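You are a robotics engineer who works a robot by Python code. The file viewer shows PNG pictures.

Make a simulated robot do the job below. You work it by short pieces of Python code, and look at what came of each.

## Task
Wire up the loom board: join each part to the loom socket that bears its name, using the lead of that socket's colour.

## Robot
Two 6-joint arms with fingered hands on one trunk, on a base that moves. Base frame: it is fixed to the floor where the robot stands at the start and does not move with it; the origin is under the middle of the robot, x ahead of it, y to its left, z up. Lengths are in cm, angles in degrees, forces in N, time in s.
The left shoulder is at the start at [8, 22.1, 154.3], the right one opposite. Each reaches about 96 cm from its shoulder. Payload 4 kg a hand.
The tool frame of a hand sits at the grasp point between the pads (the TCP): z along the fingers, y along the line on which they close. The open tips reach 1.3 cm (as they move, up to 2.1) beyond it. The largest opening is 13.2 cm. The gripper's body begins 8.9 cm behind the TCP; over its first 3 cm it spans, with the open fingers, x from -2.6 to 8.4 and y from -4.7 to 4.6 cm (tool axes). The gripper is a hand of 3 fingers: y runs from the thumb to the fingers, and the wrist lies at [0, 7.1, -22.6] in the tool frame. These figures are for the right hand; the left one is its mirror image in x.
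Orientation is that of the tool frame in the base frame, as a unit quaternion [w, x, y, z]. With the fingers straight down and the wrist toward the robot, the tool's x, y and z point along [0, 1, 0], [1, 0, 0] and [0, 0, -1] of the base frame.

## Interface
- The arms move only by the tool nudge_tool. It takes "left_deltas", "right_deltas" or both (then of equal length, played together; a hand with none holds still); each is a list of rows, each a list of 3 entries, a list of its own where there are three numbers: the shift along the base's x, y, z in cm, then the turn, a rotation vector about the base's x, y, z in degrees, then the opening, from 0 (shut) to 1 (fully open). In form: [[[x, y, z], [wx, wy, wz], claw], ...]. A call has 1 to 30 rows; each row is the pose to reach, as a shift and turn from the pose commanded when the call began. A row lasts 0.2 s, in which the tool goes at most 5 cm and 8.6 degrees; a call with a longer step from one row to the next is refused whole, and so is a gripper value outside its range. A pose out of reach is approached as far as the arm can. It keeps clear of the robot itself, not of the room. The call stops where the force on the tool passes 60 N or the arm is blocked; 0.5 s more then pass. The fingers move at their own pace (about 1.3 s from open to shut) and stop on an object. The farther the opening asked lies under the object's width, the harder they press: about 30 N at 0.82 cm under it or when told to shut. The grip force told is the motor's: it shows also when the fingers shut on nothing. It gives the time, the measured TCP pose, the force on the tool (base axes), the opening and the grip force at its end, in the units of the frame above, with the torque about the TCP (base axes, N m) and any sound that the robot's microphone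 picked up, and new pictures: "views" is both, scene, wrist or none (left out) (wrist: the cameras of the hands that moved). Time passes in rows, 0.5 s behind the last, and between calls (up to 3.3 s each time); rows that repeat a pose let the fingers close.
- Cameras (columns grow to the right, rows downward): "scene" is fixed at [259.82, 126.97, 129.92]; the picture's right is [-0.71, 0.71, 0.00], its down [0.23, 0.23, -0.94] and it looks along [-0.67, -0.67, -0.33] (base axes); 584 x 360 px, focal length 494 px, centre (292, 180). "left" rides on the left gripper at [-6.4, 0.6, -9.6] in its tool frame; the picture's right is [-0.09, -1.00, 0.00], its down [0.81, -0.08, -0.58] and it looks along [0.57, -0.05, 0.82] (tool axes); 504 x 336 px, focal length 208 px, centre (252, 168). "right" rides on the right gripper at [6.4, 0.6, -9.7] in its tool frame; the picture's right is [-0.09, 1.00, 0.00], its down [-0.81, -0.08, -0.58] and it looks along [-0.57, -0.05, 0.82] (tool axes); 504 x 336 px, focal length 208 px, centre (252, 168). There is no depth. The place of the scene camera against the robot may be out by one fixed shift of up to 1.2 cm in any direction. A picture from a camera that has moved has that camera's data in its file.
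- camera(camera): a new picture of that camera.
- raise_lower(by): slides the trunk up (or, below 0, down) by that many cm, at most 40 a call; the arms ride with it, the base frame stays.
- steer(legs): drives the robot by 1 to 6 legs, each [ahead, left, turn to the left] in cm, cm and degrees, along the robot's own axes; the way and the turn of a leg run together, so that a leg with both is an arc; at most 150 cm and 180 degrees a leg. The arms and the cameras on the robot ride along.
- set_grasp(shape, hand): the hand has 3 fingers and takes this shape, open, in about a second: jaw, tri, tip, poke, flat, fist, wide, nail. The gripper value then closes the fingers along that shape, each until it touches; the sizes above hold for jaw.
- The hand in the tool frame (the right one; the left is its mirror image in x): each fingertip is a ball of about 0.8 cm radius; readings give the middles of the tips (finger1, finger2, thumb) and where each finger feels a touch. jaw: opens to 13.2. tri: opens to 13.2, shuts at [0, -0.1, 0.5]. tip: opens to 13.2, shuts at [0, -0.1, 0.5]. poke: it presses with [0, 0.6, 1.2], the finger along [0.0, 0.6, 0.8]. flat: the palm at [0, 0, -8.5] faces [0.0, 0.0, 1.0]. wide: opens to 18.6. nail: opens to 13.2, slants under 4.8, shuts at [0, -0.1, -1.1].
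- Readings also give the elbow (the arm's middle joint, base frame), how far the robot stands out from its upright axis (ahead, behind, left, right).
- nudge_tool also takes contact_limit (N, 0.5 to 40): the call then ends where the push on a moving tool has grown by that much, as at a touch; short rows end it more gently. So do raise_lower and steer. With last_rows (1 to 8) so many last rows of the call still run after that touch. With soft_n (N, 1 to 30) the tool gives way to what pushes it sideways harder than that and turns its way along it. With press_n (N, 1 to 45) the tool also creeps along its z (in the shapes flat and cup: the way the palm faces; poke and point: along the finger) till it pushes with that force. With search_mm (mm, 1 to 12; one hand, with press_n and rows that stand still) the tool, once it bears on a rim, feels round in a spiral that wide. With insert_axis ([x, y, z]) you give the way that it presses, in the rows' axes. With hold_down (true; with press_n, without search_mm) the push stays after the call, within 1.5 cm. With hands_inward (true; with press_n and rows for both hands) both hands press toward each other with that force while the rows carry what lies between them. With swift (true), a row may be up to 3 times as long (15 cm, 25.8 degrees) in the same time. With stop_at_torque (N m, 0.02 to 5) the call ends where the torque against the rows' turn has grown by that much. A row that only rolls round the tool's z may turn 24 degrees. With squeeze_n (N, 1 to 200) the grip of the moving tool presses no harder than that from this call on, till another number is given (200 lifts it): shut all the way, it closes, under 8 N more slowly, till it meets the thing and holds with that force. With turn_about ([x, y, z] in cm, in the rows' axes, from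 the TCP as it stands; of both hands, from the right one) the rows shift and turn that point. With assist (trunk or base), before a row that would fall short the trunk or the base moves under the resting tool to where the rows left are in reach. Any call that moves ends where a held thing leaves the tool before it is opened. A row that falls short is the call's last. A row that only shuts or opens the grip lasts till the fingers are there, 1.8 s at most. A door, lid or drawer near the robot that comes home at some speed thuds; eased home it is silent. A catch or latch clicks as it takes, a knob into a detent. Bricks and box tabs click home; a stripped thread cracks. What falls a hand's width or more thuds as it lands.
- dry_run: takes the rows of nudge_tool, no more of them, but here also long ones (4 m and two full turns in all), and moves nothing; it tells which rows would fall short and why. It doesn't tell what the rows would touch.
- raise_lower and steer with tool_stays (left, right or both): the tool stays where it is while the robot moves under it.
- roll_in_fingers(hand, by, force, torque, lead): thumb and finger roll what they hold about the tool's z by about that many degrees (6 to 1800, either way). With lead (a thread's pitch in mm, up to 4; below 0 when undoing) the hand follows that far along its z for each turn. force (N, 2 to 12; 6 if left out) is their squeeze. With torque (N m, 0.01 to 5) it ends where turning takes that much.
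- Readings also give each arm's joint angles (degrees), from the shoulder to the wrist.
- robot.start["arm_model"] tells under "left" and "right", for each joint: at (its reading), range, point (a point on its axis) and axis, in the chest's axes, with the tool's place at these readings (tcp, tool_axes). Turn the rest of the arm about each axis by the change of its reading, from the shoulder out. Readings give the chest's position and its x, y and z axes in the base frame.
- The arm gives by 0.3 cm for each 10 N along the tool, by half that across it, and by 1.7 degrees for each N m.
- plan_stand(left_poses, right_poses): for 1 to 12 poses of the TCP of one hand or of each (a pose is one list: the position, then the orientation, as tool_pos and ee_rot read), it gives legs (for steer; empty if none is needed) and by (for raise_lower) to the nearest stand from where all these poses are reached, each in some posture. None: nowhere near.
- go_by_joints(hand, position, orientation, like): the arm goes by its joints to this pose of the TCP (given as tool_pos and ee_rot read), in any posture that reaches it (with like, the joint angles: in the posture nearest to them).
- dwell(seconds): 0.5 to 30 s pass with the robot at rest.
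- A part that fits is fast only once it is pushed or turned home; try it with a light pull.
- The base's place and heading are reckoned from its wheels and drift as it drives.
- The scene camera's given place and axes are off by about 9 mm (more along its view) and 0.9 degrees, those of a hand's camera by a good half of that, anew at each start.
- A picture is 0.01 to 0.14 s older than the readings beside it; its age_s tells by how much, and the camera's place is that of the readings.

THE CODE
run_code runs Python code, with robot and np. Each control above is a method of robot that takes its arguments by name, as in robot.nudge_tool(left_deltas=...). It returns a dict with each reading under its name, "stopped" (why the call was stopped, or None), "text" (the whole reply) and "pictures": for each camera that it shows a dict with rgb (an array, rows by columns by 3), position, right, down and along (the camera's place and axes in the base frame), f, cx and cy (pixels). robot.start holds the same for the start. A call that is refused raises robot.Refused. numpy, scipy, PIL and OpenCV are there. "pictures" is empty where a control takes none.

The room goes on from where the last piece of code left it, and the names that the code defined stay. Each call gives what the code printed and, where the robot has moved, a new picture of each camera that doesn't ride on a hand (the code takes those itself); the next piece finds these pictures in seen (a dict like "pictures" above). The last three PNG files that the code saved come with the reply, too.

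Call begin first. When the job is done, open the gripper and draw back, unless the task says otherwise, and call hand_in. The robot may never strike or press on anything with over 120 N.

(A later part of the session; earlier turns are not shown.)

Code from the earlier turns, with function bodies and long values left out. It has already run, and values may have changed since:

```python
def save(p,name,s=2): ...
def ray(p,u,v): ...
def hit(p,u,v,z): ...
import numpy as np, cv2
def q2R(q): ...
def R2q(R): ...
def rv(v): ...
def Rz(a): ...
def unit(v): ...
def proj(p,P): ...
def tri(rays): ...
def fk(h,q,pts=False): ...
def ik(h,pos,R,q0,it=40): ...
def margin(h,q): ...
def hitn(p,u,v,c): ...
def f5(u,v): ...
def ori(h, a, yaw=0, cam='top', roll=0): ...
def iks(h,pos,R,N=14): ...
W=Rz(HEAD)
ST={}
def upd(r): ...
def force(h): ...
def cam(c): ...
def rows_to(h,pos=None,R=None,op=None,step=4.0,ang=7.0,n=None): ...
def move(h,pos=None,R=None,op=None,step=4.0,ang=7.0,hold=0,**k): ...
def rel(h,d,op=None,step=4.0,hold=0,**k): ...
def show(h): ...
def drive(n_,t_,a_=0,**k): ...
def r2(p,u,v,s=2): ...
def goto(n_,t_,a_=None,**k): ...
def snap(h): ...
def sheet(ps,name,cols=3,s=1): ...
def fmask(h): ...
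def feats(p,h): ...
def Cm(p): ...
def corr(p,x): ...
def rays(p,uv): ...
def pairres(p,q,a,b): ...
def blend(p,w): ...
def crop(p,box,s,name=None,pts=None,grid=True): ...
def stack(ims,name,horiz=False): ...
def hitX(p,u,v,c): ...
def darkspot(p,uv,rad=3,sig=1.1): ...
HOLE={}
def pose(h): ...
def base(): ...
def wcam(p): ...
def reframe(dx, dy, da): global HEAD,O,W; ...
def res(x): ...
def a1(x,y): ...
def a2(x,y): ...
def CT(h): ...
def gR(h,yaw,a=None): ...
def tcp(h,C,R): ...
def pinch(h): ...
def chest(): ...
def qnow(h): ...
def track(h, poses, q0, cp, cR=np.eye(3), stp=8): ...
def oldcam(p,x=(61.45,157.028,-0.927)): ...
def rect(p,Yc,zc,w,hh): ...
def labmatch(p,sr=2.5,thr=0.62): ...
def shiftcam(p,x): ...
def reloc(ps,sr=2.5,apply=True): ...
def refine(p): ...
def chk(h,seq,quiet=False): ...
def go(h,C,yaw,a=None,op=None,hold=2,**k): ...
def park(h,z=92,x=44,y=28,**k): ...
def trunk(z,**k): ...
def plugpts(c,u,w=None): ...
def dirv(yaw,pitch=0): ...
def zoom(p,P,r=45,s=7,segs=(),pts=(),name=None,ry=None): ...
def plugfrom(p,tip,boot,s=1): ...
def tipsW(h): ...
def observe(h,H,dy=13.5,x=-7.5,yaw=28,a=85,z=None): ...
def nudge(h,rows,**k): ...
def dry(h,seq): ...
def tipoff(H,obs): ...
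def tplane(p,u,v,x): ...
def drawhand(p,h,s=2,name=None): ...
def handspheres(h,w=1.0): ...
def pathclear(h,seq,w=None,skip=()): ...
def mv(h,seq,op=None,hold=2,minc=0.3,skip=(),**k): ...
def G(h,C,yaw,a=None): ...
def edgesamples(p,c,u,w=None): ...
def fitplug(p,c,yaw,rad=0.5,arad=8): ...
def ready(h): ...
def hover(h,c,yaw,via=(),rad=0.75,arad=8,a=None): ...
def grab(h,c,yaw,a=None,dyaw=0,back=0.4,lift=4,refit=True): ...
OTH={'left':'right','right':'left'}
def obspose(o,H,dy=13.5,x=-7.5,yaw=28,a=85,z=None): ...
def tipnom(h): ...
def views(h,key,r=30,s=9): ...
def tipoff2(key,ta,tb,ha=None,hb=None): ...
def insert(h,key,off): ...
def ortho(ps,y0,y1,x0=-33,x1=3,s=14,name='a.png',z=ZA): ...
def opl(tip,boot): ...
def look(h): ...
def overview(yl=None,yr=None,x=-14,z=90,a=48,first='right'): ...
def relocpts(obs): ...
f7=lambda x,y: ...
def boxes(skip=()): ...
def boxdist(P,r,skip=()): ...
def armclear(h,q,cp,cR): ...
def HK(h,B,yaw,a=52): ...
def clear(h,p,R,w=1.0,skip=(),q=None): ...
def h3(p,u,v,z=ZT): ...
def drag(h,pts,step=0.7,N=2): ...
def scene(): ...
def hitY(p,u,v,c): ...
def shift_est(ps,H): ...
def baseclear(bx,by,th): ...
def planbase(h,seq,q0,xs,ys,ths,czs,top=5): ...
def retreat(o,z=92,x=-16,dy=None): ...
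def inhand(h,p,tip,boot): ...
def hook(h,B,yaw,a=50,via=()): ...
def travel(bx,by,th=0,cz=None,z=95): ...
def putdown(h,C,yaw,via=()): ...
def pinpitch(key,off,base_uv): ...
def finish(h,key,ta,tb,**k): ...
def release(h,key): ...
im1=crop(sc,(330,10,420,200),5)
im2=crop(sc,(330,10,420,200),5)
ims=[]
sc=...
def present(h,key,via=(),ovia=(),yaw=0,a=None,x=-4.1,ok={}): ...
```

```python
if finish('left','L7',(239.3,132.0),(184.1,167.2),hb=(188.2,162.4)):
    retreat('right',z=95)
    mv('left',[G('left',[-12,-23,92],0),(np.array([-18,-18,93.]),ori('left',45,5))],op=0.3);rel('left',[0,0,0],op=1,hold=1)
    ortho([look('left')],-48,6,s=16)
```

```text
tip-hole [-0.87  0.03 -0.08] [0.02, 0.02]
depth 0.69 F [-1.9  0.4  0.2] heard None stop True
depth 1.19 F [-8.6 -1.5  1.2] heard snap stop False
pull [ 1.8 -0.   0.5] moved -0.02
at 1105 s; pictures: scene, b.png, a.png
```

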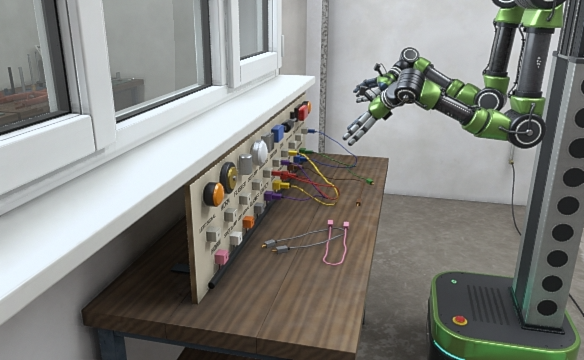

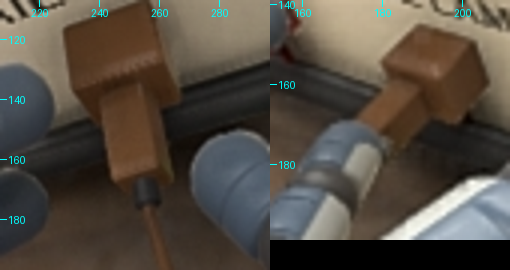

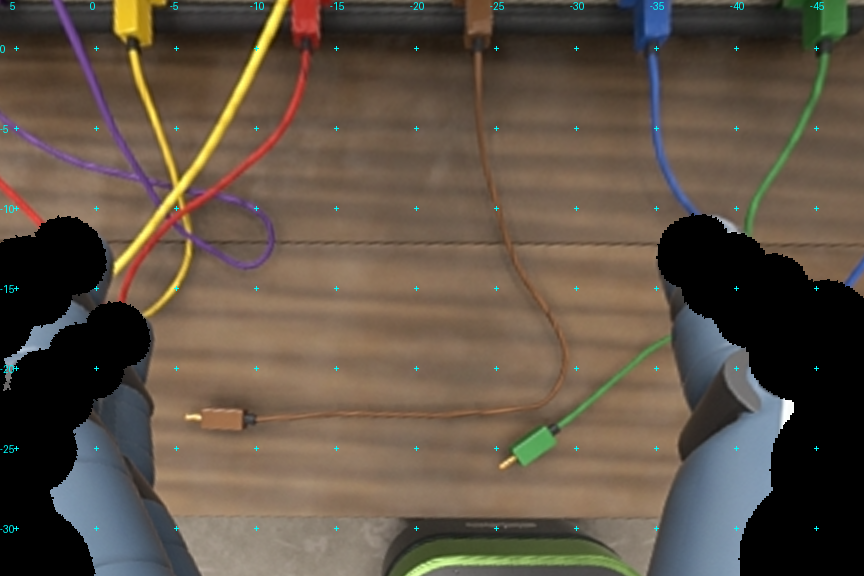

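```python
c,yaw=opl((186,418),(258,420))
mv('left',[G('left',[-19,-12,89],35)],op=0.3)
goto(-72,-58,0,tool_stays='left');trunk(127,tool_stays='left')
reloc([look('left')])
p,c,yaw=hover('left',c,yaw,via=[G('left',[-23,-10,84],75)])
grab('left',c,yaw,back=0.45).save('b.png')
mv('left',[G('left',[-20,-11,88],70)],ang=6,step=2.5)
trunk(138)
mv('left',[G('left',[-16,-20,97],30),G('left',[-13,-34,94],0)],ang=6,step=2.5)
present('left','U8',ok=dict(z=93,x=-7.5,dy=14,a=85))
```

```text
plug [-23.2   -8.17  74.75] 88.4 len 4.5
reloc 3 [ 0.05  0.21 -0.27] res 0.08; reloc 3 [ 0.    0.   -0.01] res 0.08; 
fit [-23.3   -8.09] 88.4 moved [-0.1   0.09] -0.1 score 2.05
fit [-23.28  -8.11] 88.9 moved [ 0.02 -0.02] 0.5 score 1.86
touch z 75.16 74.93 w 0.36 g 14.4 [None, [0.91, 0.83, 0.49], [0.26, -0.29, 0.47]] [[-1.19, 0.0, 0.14], [1.16, 1.31, 0.61], [-0.03, -0.97, 0.31]]
shift 11 [-0.05  0.05]
grip 15.2
nominal tip-hole [-1.38 -0.19  0.05] pred own [[237.0, 121.9], [242.1, 137.1]] other [[186.3, 148.2], [179.7, 154.3]]
a hole (array([236.6, 121.6]), np.float64(0.67)) b hole (array([186.1, 148.1]), np.float64(0.36))
at 1139 s; pictures: scene, b.png, a.png
```

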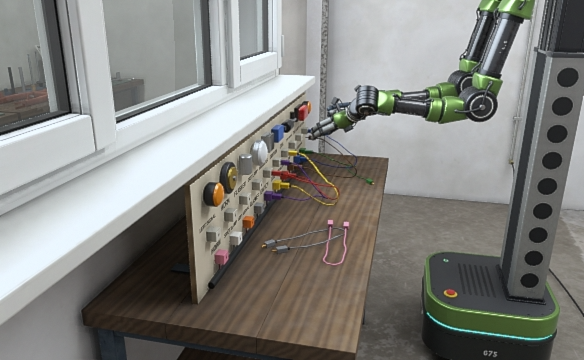

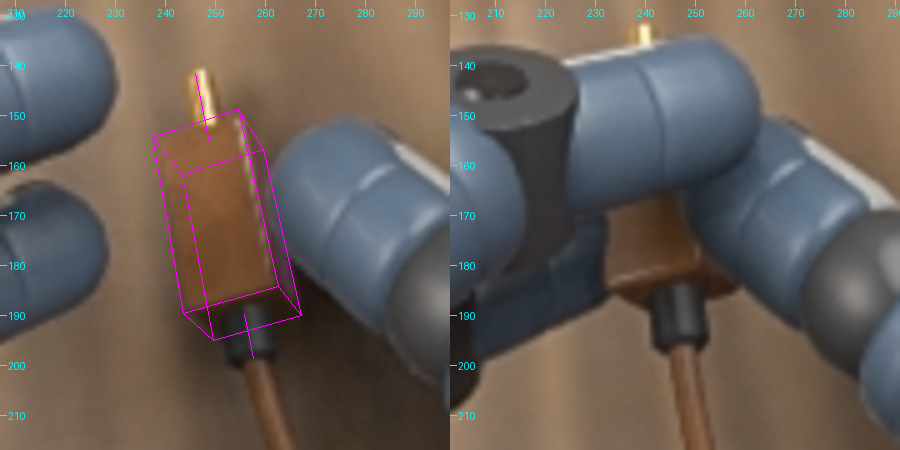

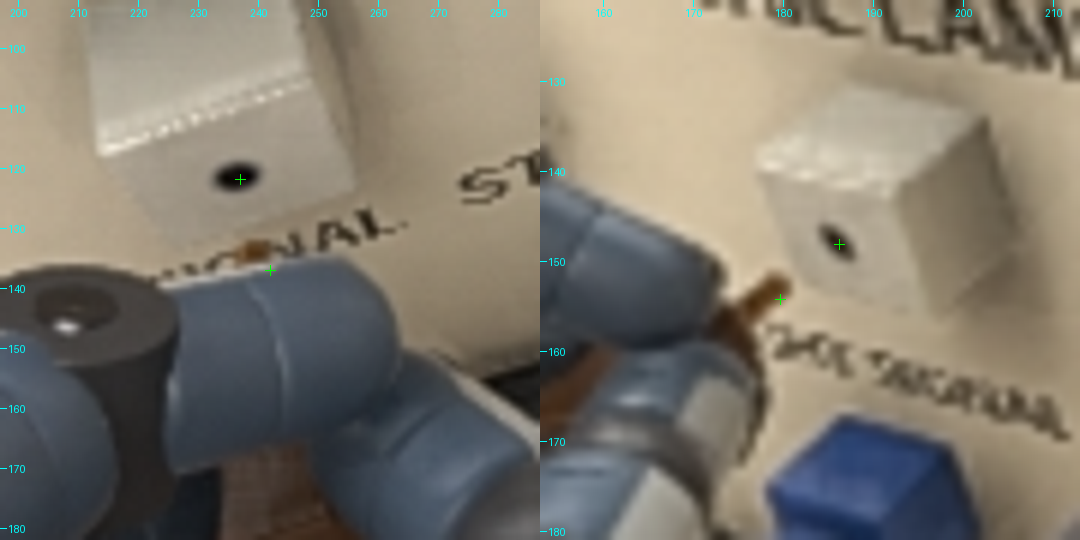

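```python
if finish('left','U8',(239,133.6),(179.9,152.4)):
    retreat('right',z=96)
    mv('left',[G('left',[-12,-33,94],0),(np.array([-19,-30,93.]),ori('left',45,5))],op=0.3);rel('left',[0,0,0],op=1,hold=1)
    ortho([look('left')],-56,-8,s=16)
```

```text
tip-hole [-1.14 -0.06  0.14] [0.01, 0.01]
depth 0.71 F [-1.7 -0.6  0.2] heard None stop True
depth 1.22 F [-9.1  0.8  0.8] heard snap stop False
pull [ 2.3  0.5 -0.9] moved -0.18
at 1159 s; pictures: scene, b.png, a.png
```

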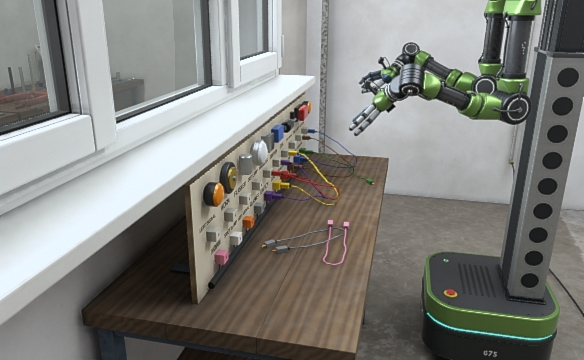

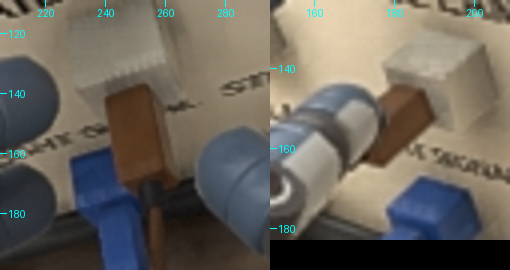

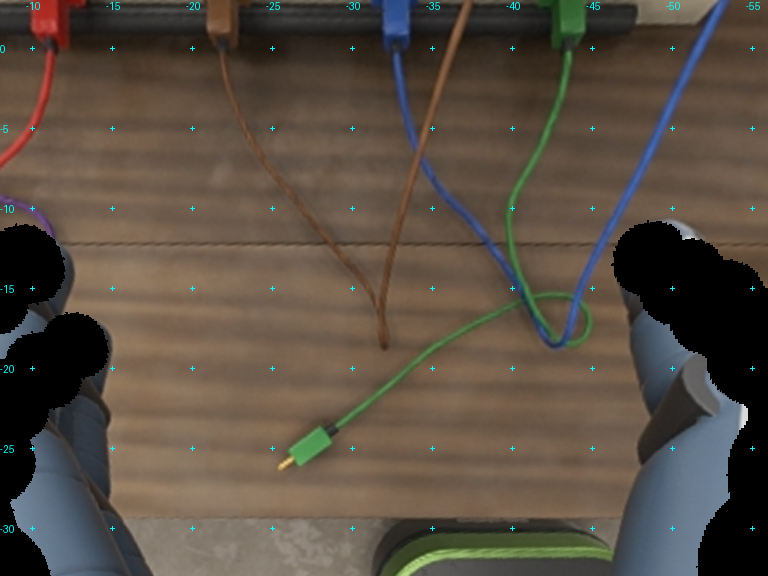

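```python
c,yaw=opl((279,468),(338,428))
seq=[G('left',[-21,-30,90],50),G('left',[-24,-28,86],90),G('left',c-0.4*dirv(yaw)+[0,0,4.5],yaw),G('left',c-0.4*dirv(yaw)+[0,0,0.2],yaw)]
o=planbase('left',seq,[40,10,0,100,20,-60,60],[-74,-68,-62],[-105,-98,-90,-82],[0],[122,127],3)
bx,by,th,cz=o[0][1]
mv('left',[G('left',[-19,-30,92],40)],op=0.3)
goto(-72,by,0,tool_stays='left');trunk(cz,tool_stays='left');goto(bx,by,0,tool_stays='left')
reloc([look('left')]);print(base())
p,c,yaw=hover('left',c,yaw,via=[G('left',[-24,-29,88],80)],rad=1.0)
zoom(p,c,r=170,ry=130,s=3,segs=plugpts(c,dirv(yaw)),name='a.png')
```

```text
plug [-24.83 -27.53  74.75] 124.1 len 4.46
((-68, -105, 0, 127), 27, 46, (9.9, 'table', 8), array([ 42.,  28.,  58., -39., -46., 145.]))
((-74, -105, 0, 122), 25, 51, (9.9, 'table', 8), array([ 38.,  36.,  52., -40., -51., 147.]))
((-62, -98, 0, 127), 25, 53, (9.9, 'table', 8), array([ 40.,  12.,  82., -36., -53., 141.]))
reloc 4 [-0.05  0.76 -0.12] res 0.04; reloc 4 [ 0.   -0.   -0.01] res 0.03; 
[ -68.15  -106.356    0.716]
fit [-24.84 -27.39] 125.9 moved [-0.01  0.14] 1.8 score 2.87
at 1178 s; pictures: scene, a.png
```

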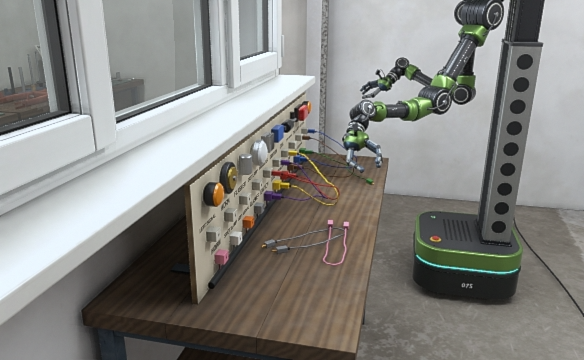

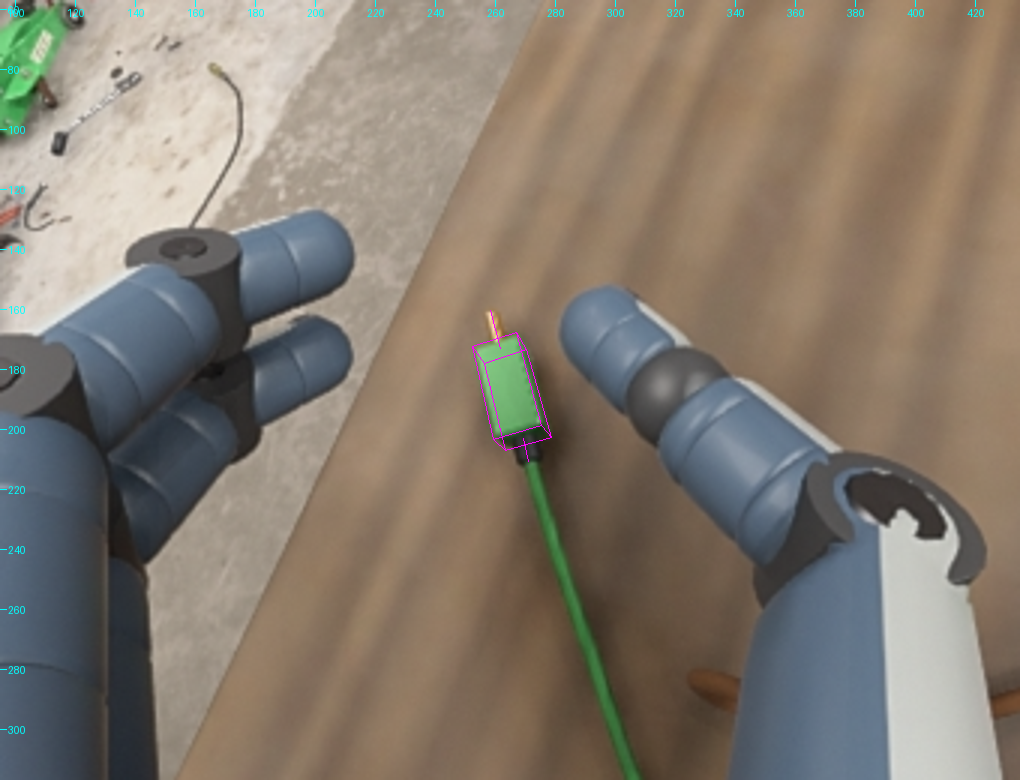

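```python
grab('left',c,yaw,back=0.45).save('b.png')
mv('left',[G('left',[-23,-27,84],90),G('left',[-19,-26,89],45)],ang=5,step=2)
goto(-72,-100,0,tool_stays='left');goto(-72,-47,0,tool_stays='left');trunk(137,tool_stays='both')
reloc([look('left'),look('right')]);print(force('left'))
present('left','U7',via=[G('left',[-14,-25,91],10)],ok=dict(z=93,x=-7.5,dy=14,a=85));print(force('left'))
```

```text
fit [-24.93 -27.3 ] 126.2 moved [-0.09  0.09] 0.2 score 2.61
touch z 75.26 74.86 w 0.43 g 15.4 [None, [0.93, 0.99, 0.5], [0.18, -0.26, 0.27]] [[-1.16, 0.12, 0.22], [1.13, 1.41, 0.63], [-0.04, -0.69, 0.24]]
reloc 4 [ 0.22 -0.87 -0.  ] res 0.21; reloc 4 [0.   0.01 0.01] res 0.21; 
[0.111 0.166 0.4  ]
shift 13 [0.03 0.04]
grip 14.7
nominal tip-hole [-1.14 -0.15 -0.07] pred own [[234.8, 122.4], [239.6, 135.8]] other [[185.4, 150.5], [180.2, 156.3]]
a hole (array([234.4, 122.1]), np.float64(0.7)) b hole (array([185.1, 150.4]), np.float64(0.35)) 
[-1.304  0.749  0.4  ]
at 1219 s; pictures: scene, b.png, a.png
```

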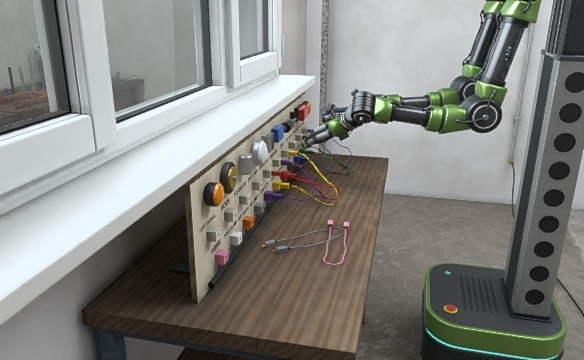

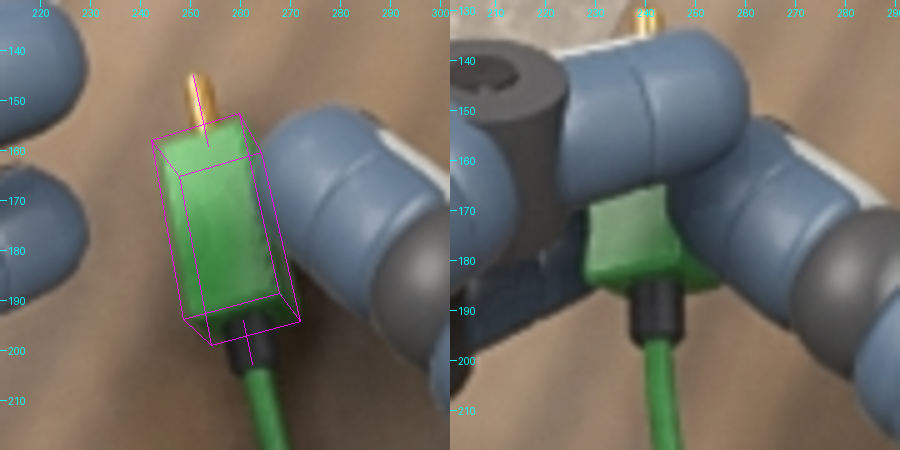

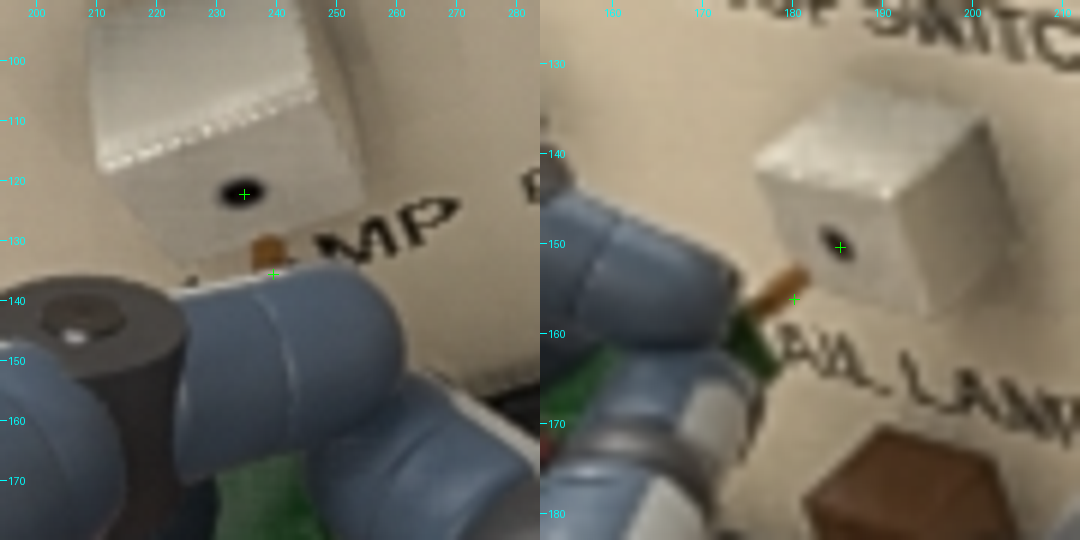

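```python
if finish('left','U7',(238.4,131),(181,153.3)):
    retreat('right',z=96)
    mv('left',[G('left',[-12,-25,95],0),(np.array([-20,-20,92.]),ori('left',75,0))],op=0.3);rel('left',[0,0,0],op=1,hold=1)
    save(look('left'),'a.png',2)
```

```text
tip-hole [-0.93 -0.22  0.2 ] [0.03, 0.03]
depth 0.38 F [-2.5 -1.6  0.6] heard None stop True
nominal tip-hole [-0.6   0.16 -0.37] pred own [[238.9, 126.4], [239.8, 137.4]] other [[185.2, 150.5], [181.9, 155.3]]
a hole (array([238.4, 126.1]), np.float64(0.64)) b hole (array([185.1, 150.4]), np.float64(0.34))
at 1224 s; pictures: scene, a.png
```

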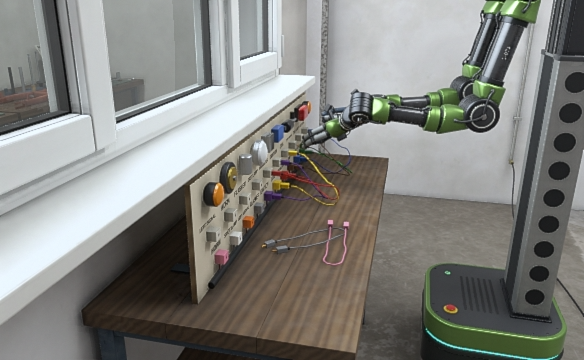

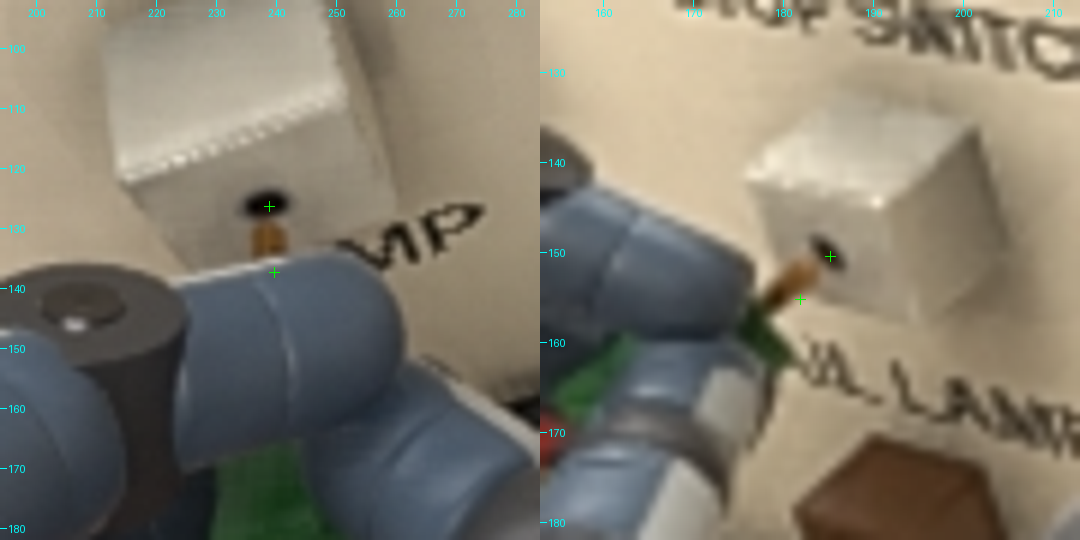

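```python
off=tipoff2('U7',(238.4,130.2),(183.2,151.3))
T=HOLE['U7']+off;print(T-pinch('left'))
def turn_tip(h,T,w,shift=(0,0,0)):
    p,R=pose(h);D=rv(w);move(h,T+D@(p-T)+np.array(shift),D@R,ang=2,hold=3)
turn_tip('left',T,[0,5,0],[-0.35,0,0])
views('left','U7')
```

```text
tip-hole [-0.32  0.04  0.04] [0.02, 0.02]
[ 3.078 -0.127  0.167]
nominal tip-hole [-0.99  0.05 -0.27] pred own [[237.7, 121.3], [240.9, 136.1]] other [[185.4, 150.5], [180.4, 156.6]]
a hole (array([237.4, 121.1]), np.float64(0.68)) b hole (array([185.1, 150.4]), np.float64(0.37))
at 1225 s; pictures: scene, a.png
```

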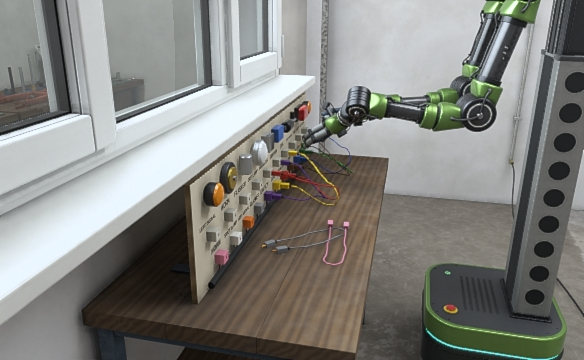

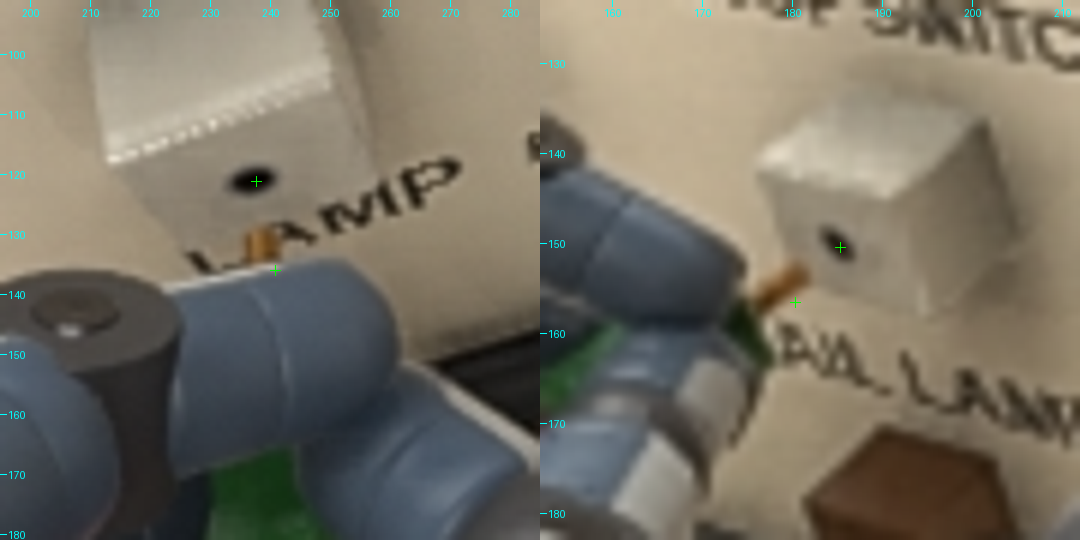

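```python
if finish('left','U7',(238.4,130.2),(180.9,153.2)):
    retreat('right',z=96)
    mv('left',[G('left',[-12,-25,95],0),(np.array([-20,-20,92.]),ori('left',75,0))],op=0.3);rel('left',[0,0,0],op=1,hold=1)
    save(look('left'),'a.png',2)
```

```text
tip-hole [-0.71  0.05  0.04] [0.0, 0.0]
depth 0.65 F [-2.4  0.4  0.2] heard None stop True
depth 0.7 F [-15.1  -1.1   2.4] heard None stop False
nominal tip-hole [ 0.33  0.05 -0.24] pred own [[240.0, 139.5], [239.5, 136.9]] other [[185.1, 150.5], [187.1, 150.5]]
a hole None b hole None
at 1233 s; pictures: scene, a.png
```

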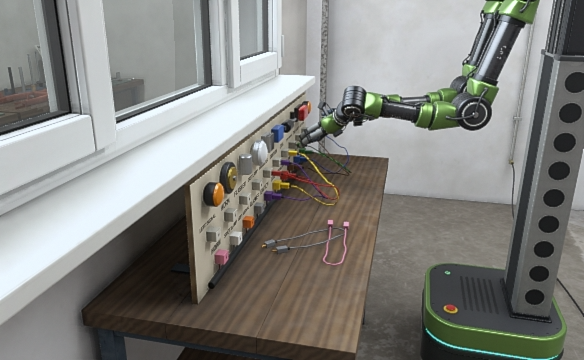

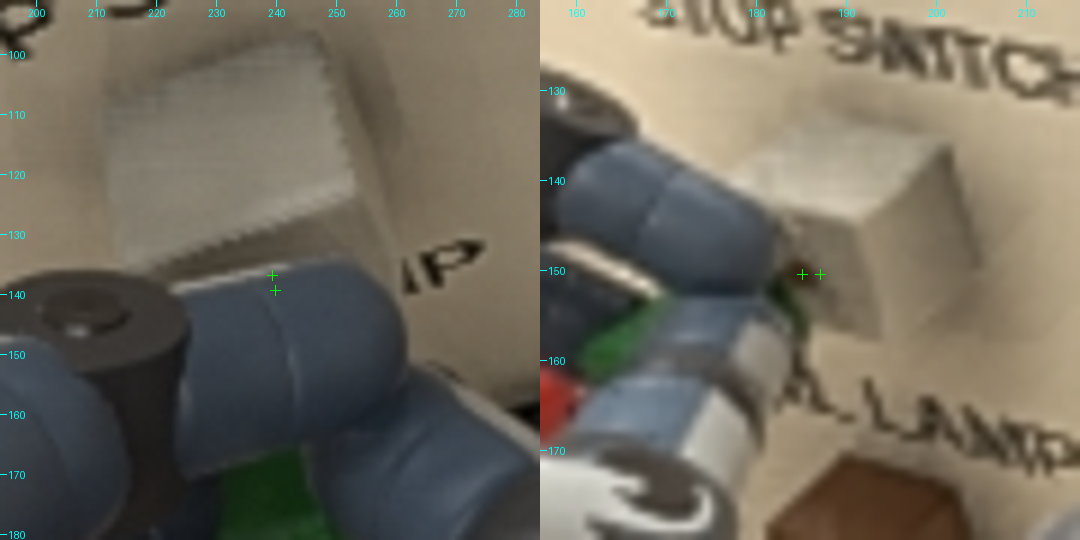

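```python
print(force('left'),pinch('left'),tipsW('left'))
x0=pinch('left')[0]
r=rel('left',[0.7,0,0],step=0.1,hold=2,squeeze_n=22);print(round(pinch('left')[0]-x0,2),force('left').round(1),r.get('left_touch'),r['left_gripper_force'],r.get('heard'),W.T@np.array(r['left_wrist_torque']))
if not r.get('heard'):
    r=rel('left',[0.35,0,0],step=0.07,hold=2);print(round(pinch('left')[0]-x0,2),force('left').round(1),r.get('left_touch'),r['left_gripper_force'],r.get('heard'),W.T@np.array(r['left_wrist_torque']))
views('left','U7')
```

```text
[-0.499 -0.388 -0.3  ] [ -2.436 -24.948  86.434] [[ -1.666 -25.537  87.928]
 [ -2.292 -23.495  86.291]
 [ -2.532 -25.89   86.732]]
0.16 [-12.3  -0.6   1.6] [None, [0.91, 0.89, 0.53], [0.12, -0.18, 0.45]] 22.2 None [0.031 0.028 0.06 ]
0.29 [-17.1  -2.4   1.2] [None, [0.88, 0.87, 0.5], [0.14, -0.23, 0.17]] 22.0 None [0.008 0.103 0.14 ]
nominal tip-hole [ 0.62 -0.   -0.38] pred own [[240.1, 141.5], [240.3, 135.7]] other [[185.8, 150.6], [189.9, 150.4]]
a hole None b hole (array([184.6, 152.9]), np.float64(0.19))
at 1236 s; pictures: scene, a.png
```

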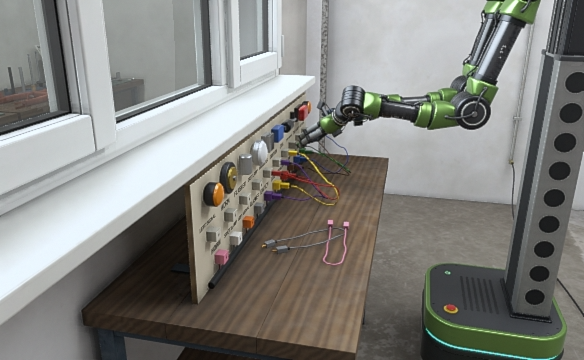

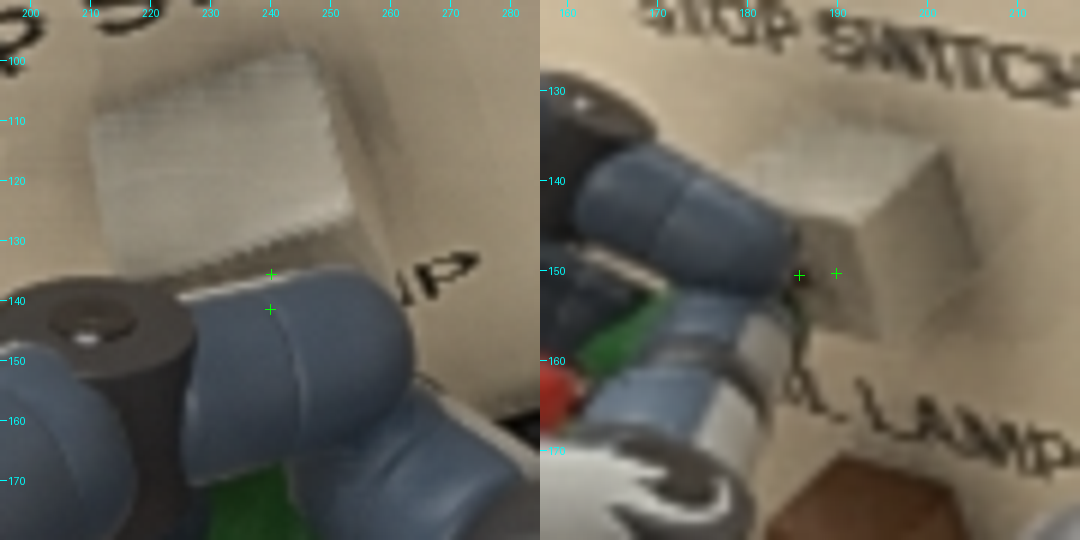

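```python
rel('left',[-1.0,0,0],step=0.2,hold=3,squeeze_n=15);print(force('left'),pinch('left'))
a=refine(look('left'));b=refine(look('right'));H=HOLE['U7']
sg=plugpts(H+[-1.3-0.5,0,0],dirv(0))
stack([zoom(a,H+[-2.2,0,0],r=50,s=7,segs=sg),zoom(b,H+[-2.2,0,0],r=35,s=10,segs=sg)],'a.png',True)
```

```text
[ 0.583 -1.47   0.   ] [ -2.354 -24.991  86.484]
at 1238 s; pictures: scene, a.png
```

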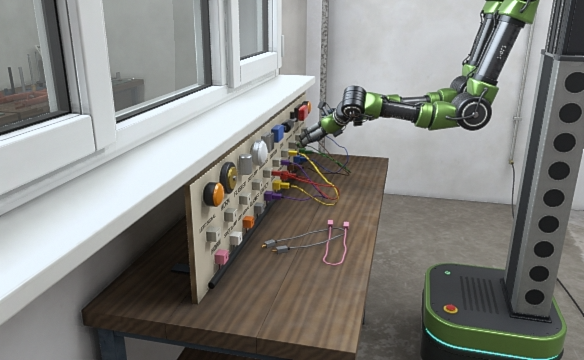

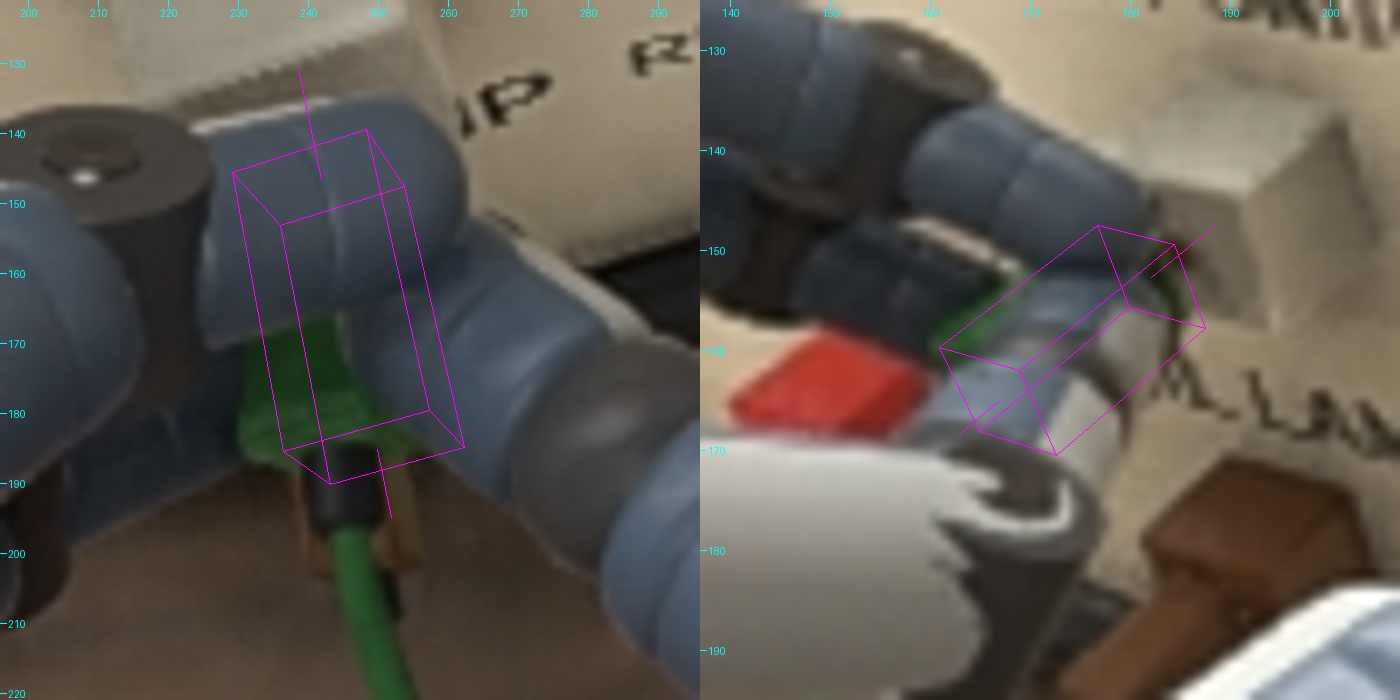

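```python
p_,R_=pose('left');D=rv([0,0,5.5]);dp=H+D@(p_-H)-p_
nudge('left',[[(W@dp*t).tolist(),[0,0,5.5*t],0.0] for t in(.25,.5,.75,1,1,1)]);print(force('left'),pinch('left'))
x0=pinch('left')[0]
r=rel('left',[1.05,0,0],step=0.08,contact_limit=16);print(round(pinch('left')[0]-x0,2),force('left').round(1),r.get('heard'))
a=refine(look('left'));b=refine(look('right'));sg=plugpts(H+[-1.3,0,0],dirv(0))
stack([zoom(a,H+[-2.2,0,0],r=50,s=5,segs=sg),zoom(b,H+[-2.2,0,0],r=35,s=7,segs=sg)],'a.png',True)
```

```text
[-1.414 -0.499 -0.4  ] [ -2.274 -25.101  86.394]
  ! heard: snap
0.45 [-9.5  0.8  0.8] snap
at 1242 s; pictures: scene, a.png
```

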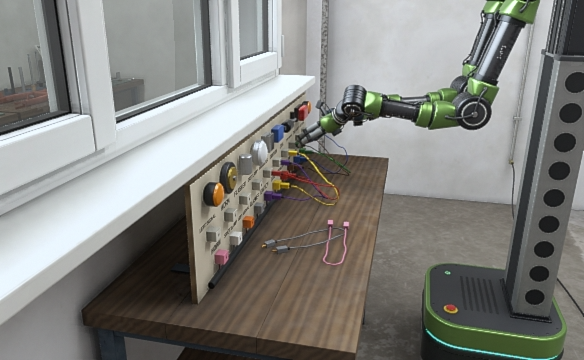

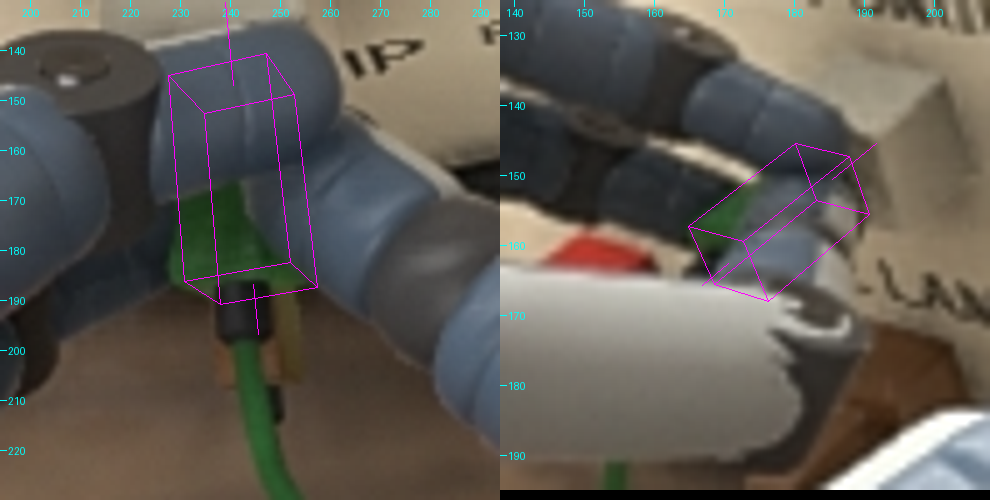

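```python
release('left','U7').save('b.png')
retreat('right',z=96)
mv('left',[G('left',[-12,-25,95],0),(np.array([-20,-20,92.]),ori('left',75,0))],op=0.3);rel('left',[0,0,0],op=1,hold=1)
save(look('left'),'a.png',2)
```

```text
pull [ 2.1 -1.7  0.4] moved -0.07
at 1255 s; pictures: scene, b.png, a.png
```

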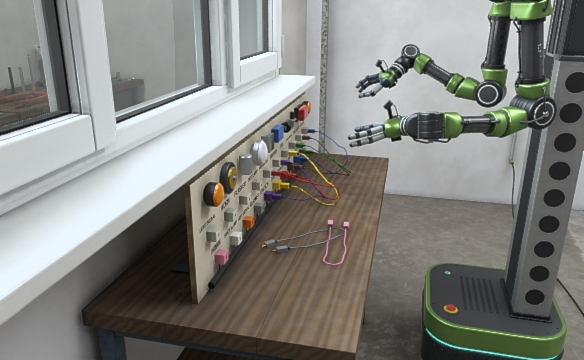

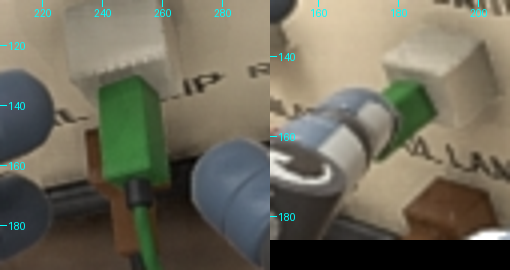

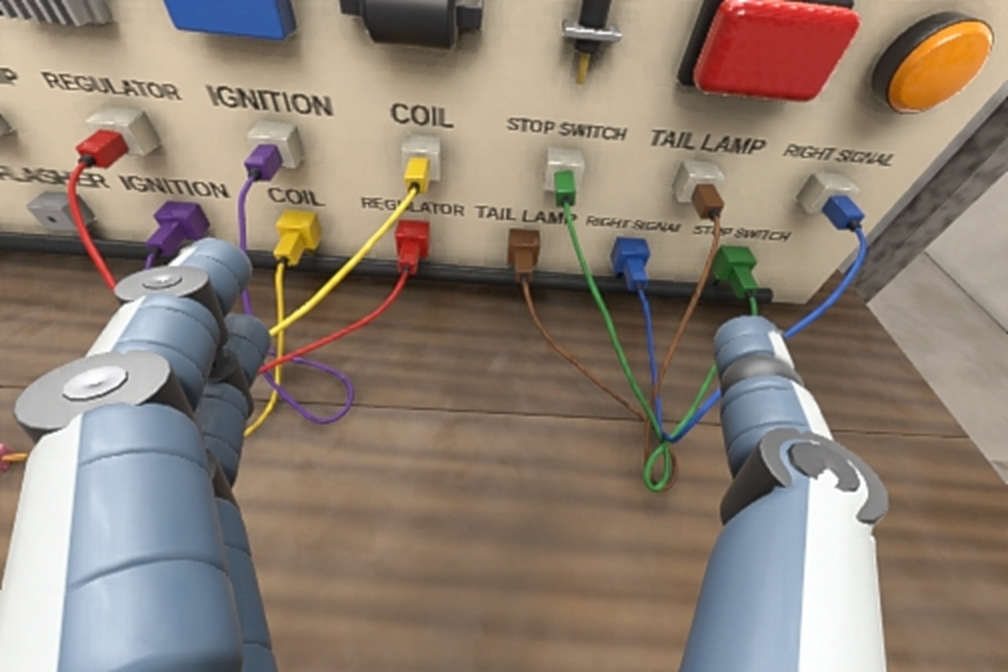

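```python
travel(-73,6,0,133)
reloc([look('left'),look('right')],sr=3)
mv('left',[(np.array([-13,19,84.]),ori('left',42,0))],op=1.0)
p=look('left');ortho([p],2,36,x0=-28,x1=1,s=28)
```

```text
reloc 14 [-0.09 -1.02  0.35] res 0.2; reloc 14 [0. 0. 0.] res 0.19;
at 1264 s; pictures: scene, a.png
```

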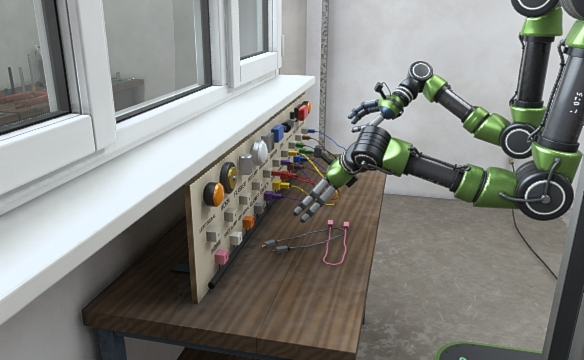

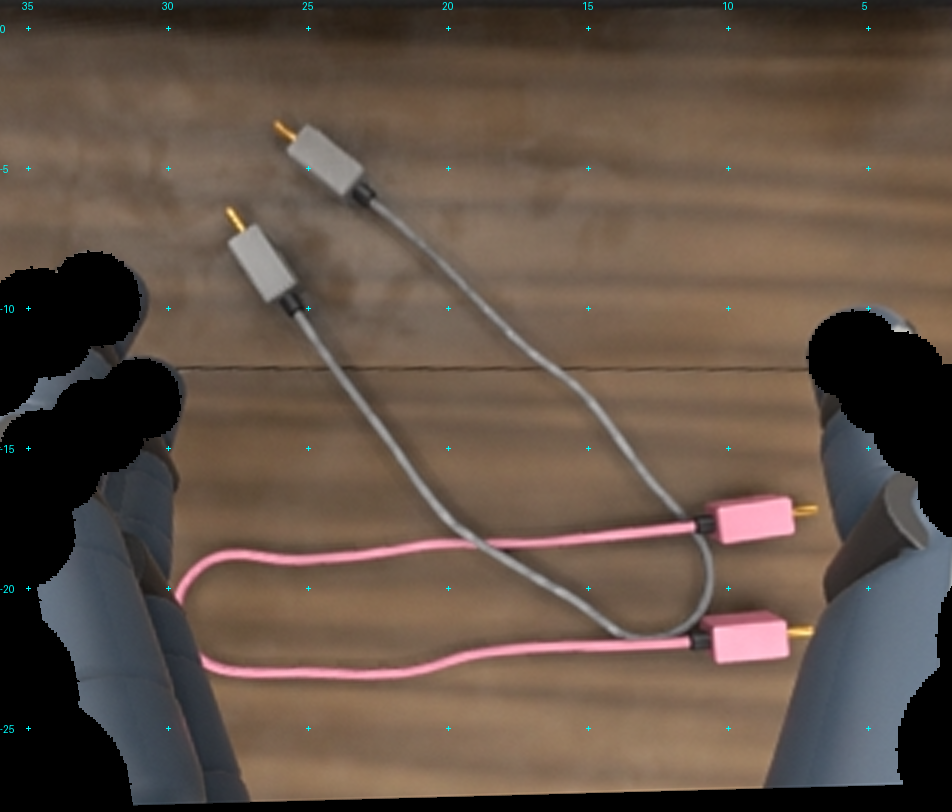

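```python
c,yaw=opl((817,510),(695,526))
travel(-71,60,0,128)
reloc([look('right')],sr=3)
ready('right')
p,c,yaw=hover('right',c,yaw,via=[G('right',[-18,20,90],-35),G('right',[-18,12,85],-70)])
z0=zoom(p,c,r=110,ry=60,s=4,segs=plugpts(c,dirv(yaw)))
stack([z0,grab('right',c,yaw,back=0.3)],'a.png')
```

```text
plug [-17.54   9.3   74.75] -82.5 len 4.39
reloc 8 [-0.18 -0.27 -0.03] res 0.11; reloc 8 [ 0.01 -0.    0.02] res 0.12; 
fit [-17.46   9.36] -81.4 moved [0.07 0.07] 1.2 score 3.02
fit [-17.44   9.4 ] -81.8 moved [0.02 0.03] -0.4 score 2.79
touch z 75.16 74.99 w 0.65 g 15.1 [None, [-0.85, 0.87, 0.46], [-0.22, -0.33, 0.27]] [[1.26, 0.17, 0.16], [-1.23, 1.27, 0.55], [-0.04, -0.89, 0.3]]
at 1288 s; pictures: scene, a.png
```

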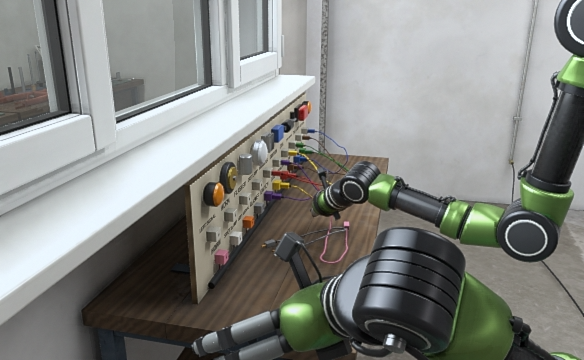

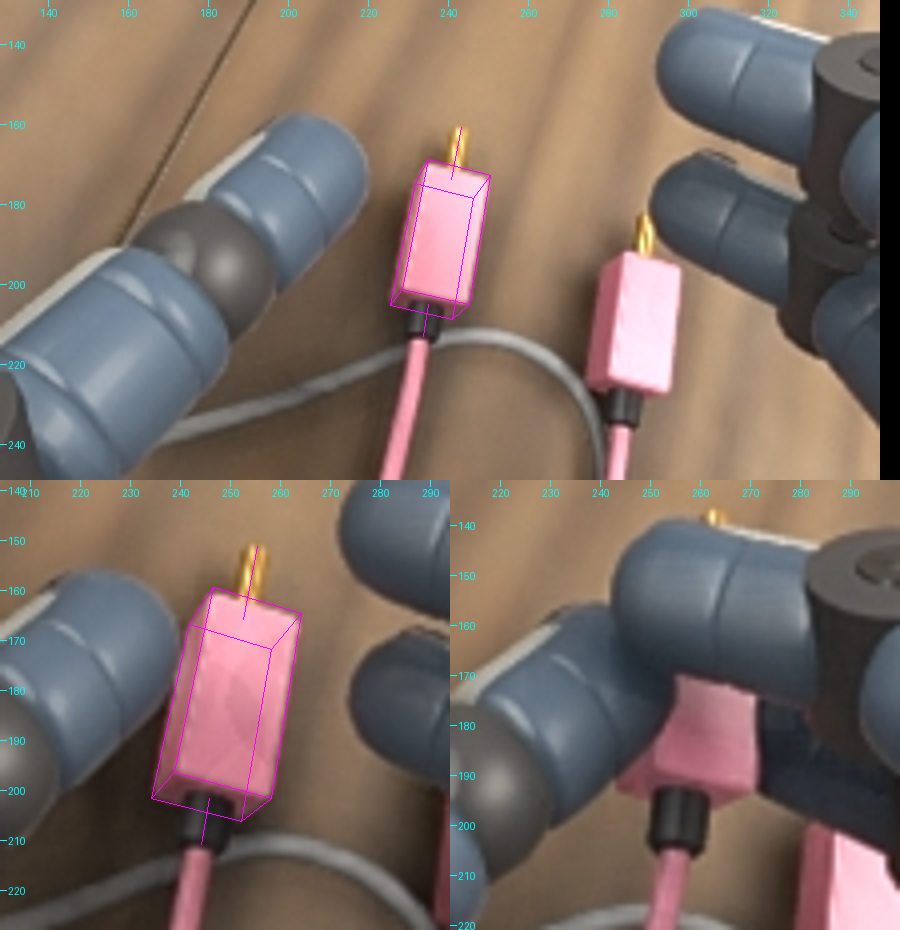

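```python
mv('right',[G('right',[-15,11,88],-55)],step=1.5,ang=4)
trunk(150,contact_limit=5);print(pinch('right'))
i1=crop(scene(),(240,40,400,290),3)
mv('right',[G('right',[-13,13,126],-30)],step=1.0,ang=4)
upd(robot.dwell(seconds=2))
stack([i1,crop(scene(),(240,20,400,290),3)],'a.png',True)
```

```text
[-14.933  11.153 109.831]
at 1310 s; pictures: scene, a.png
```

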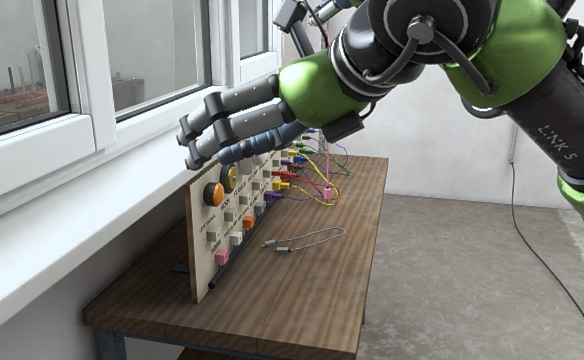

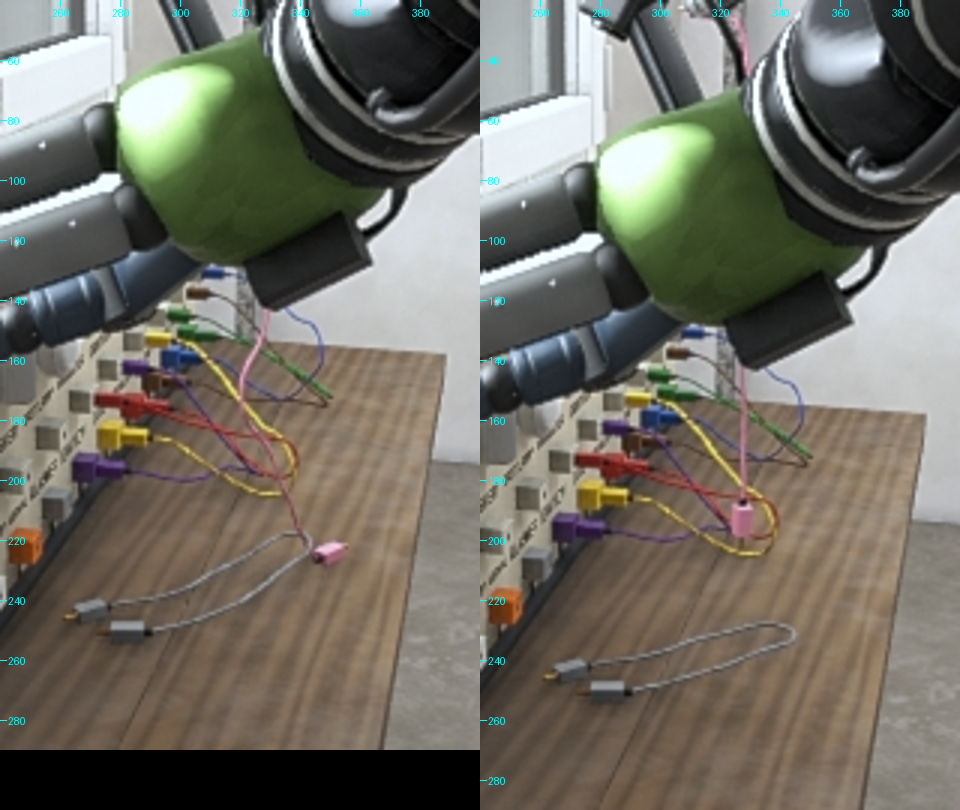

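```python
trunk(155,tool_stays='both')
mv('left',[G('left',[-17,90,100],0)])
mv('right',[G('right',[-20.5,22,124],-12)],step=0.8,ang=3)
upd(robot.dwell(seconds=12))
ims=[]
for k in range(2):
    upd(robot.dwell(seconds=0.5));sc=scene();ims.append(crop(sc,(310,170,400,270),4,pts=proj(sc,[[-25,23,74.1],[-25,23,80]])))
stack(ims,'a.png',True)
```

```text
at 1330 s; pictures: scene, a.png
```

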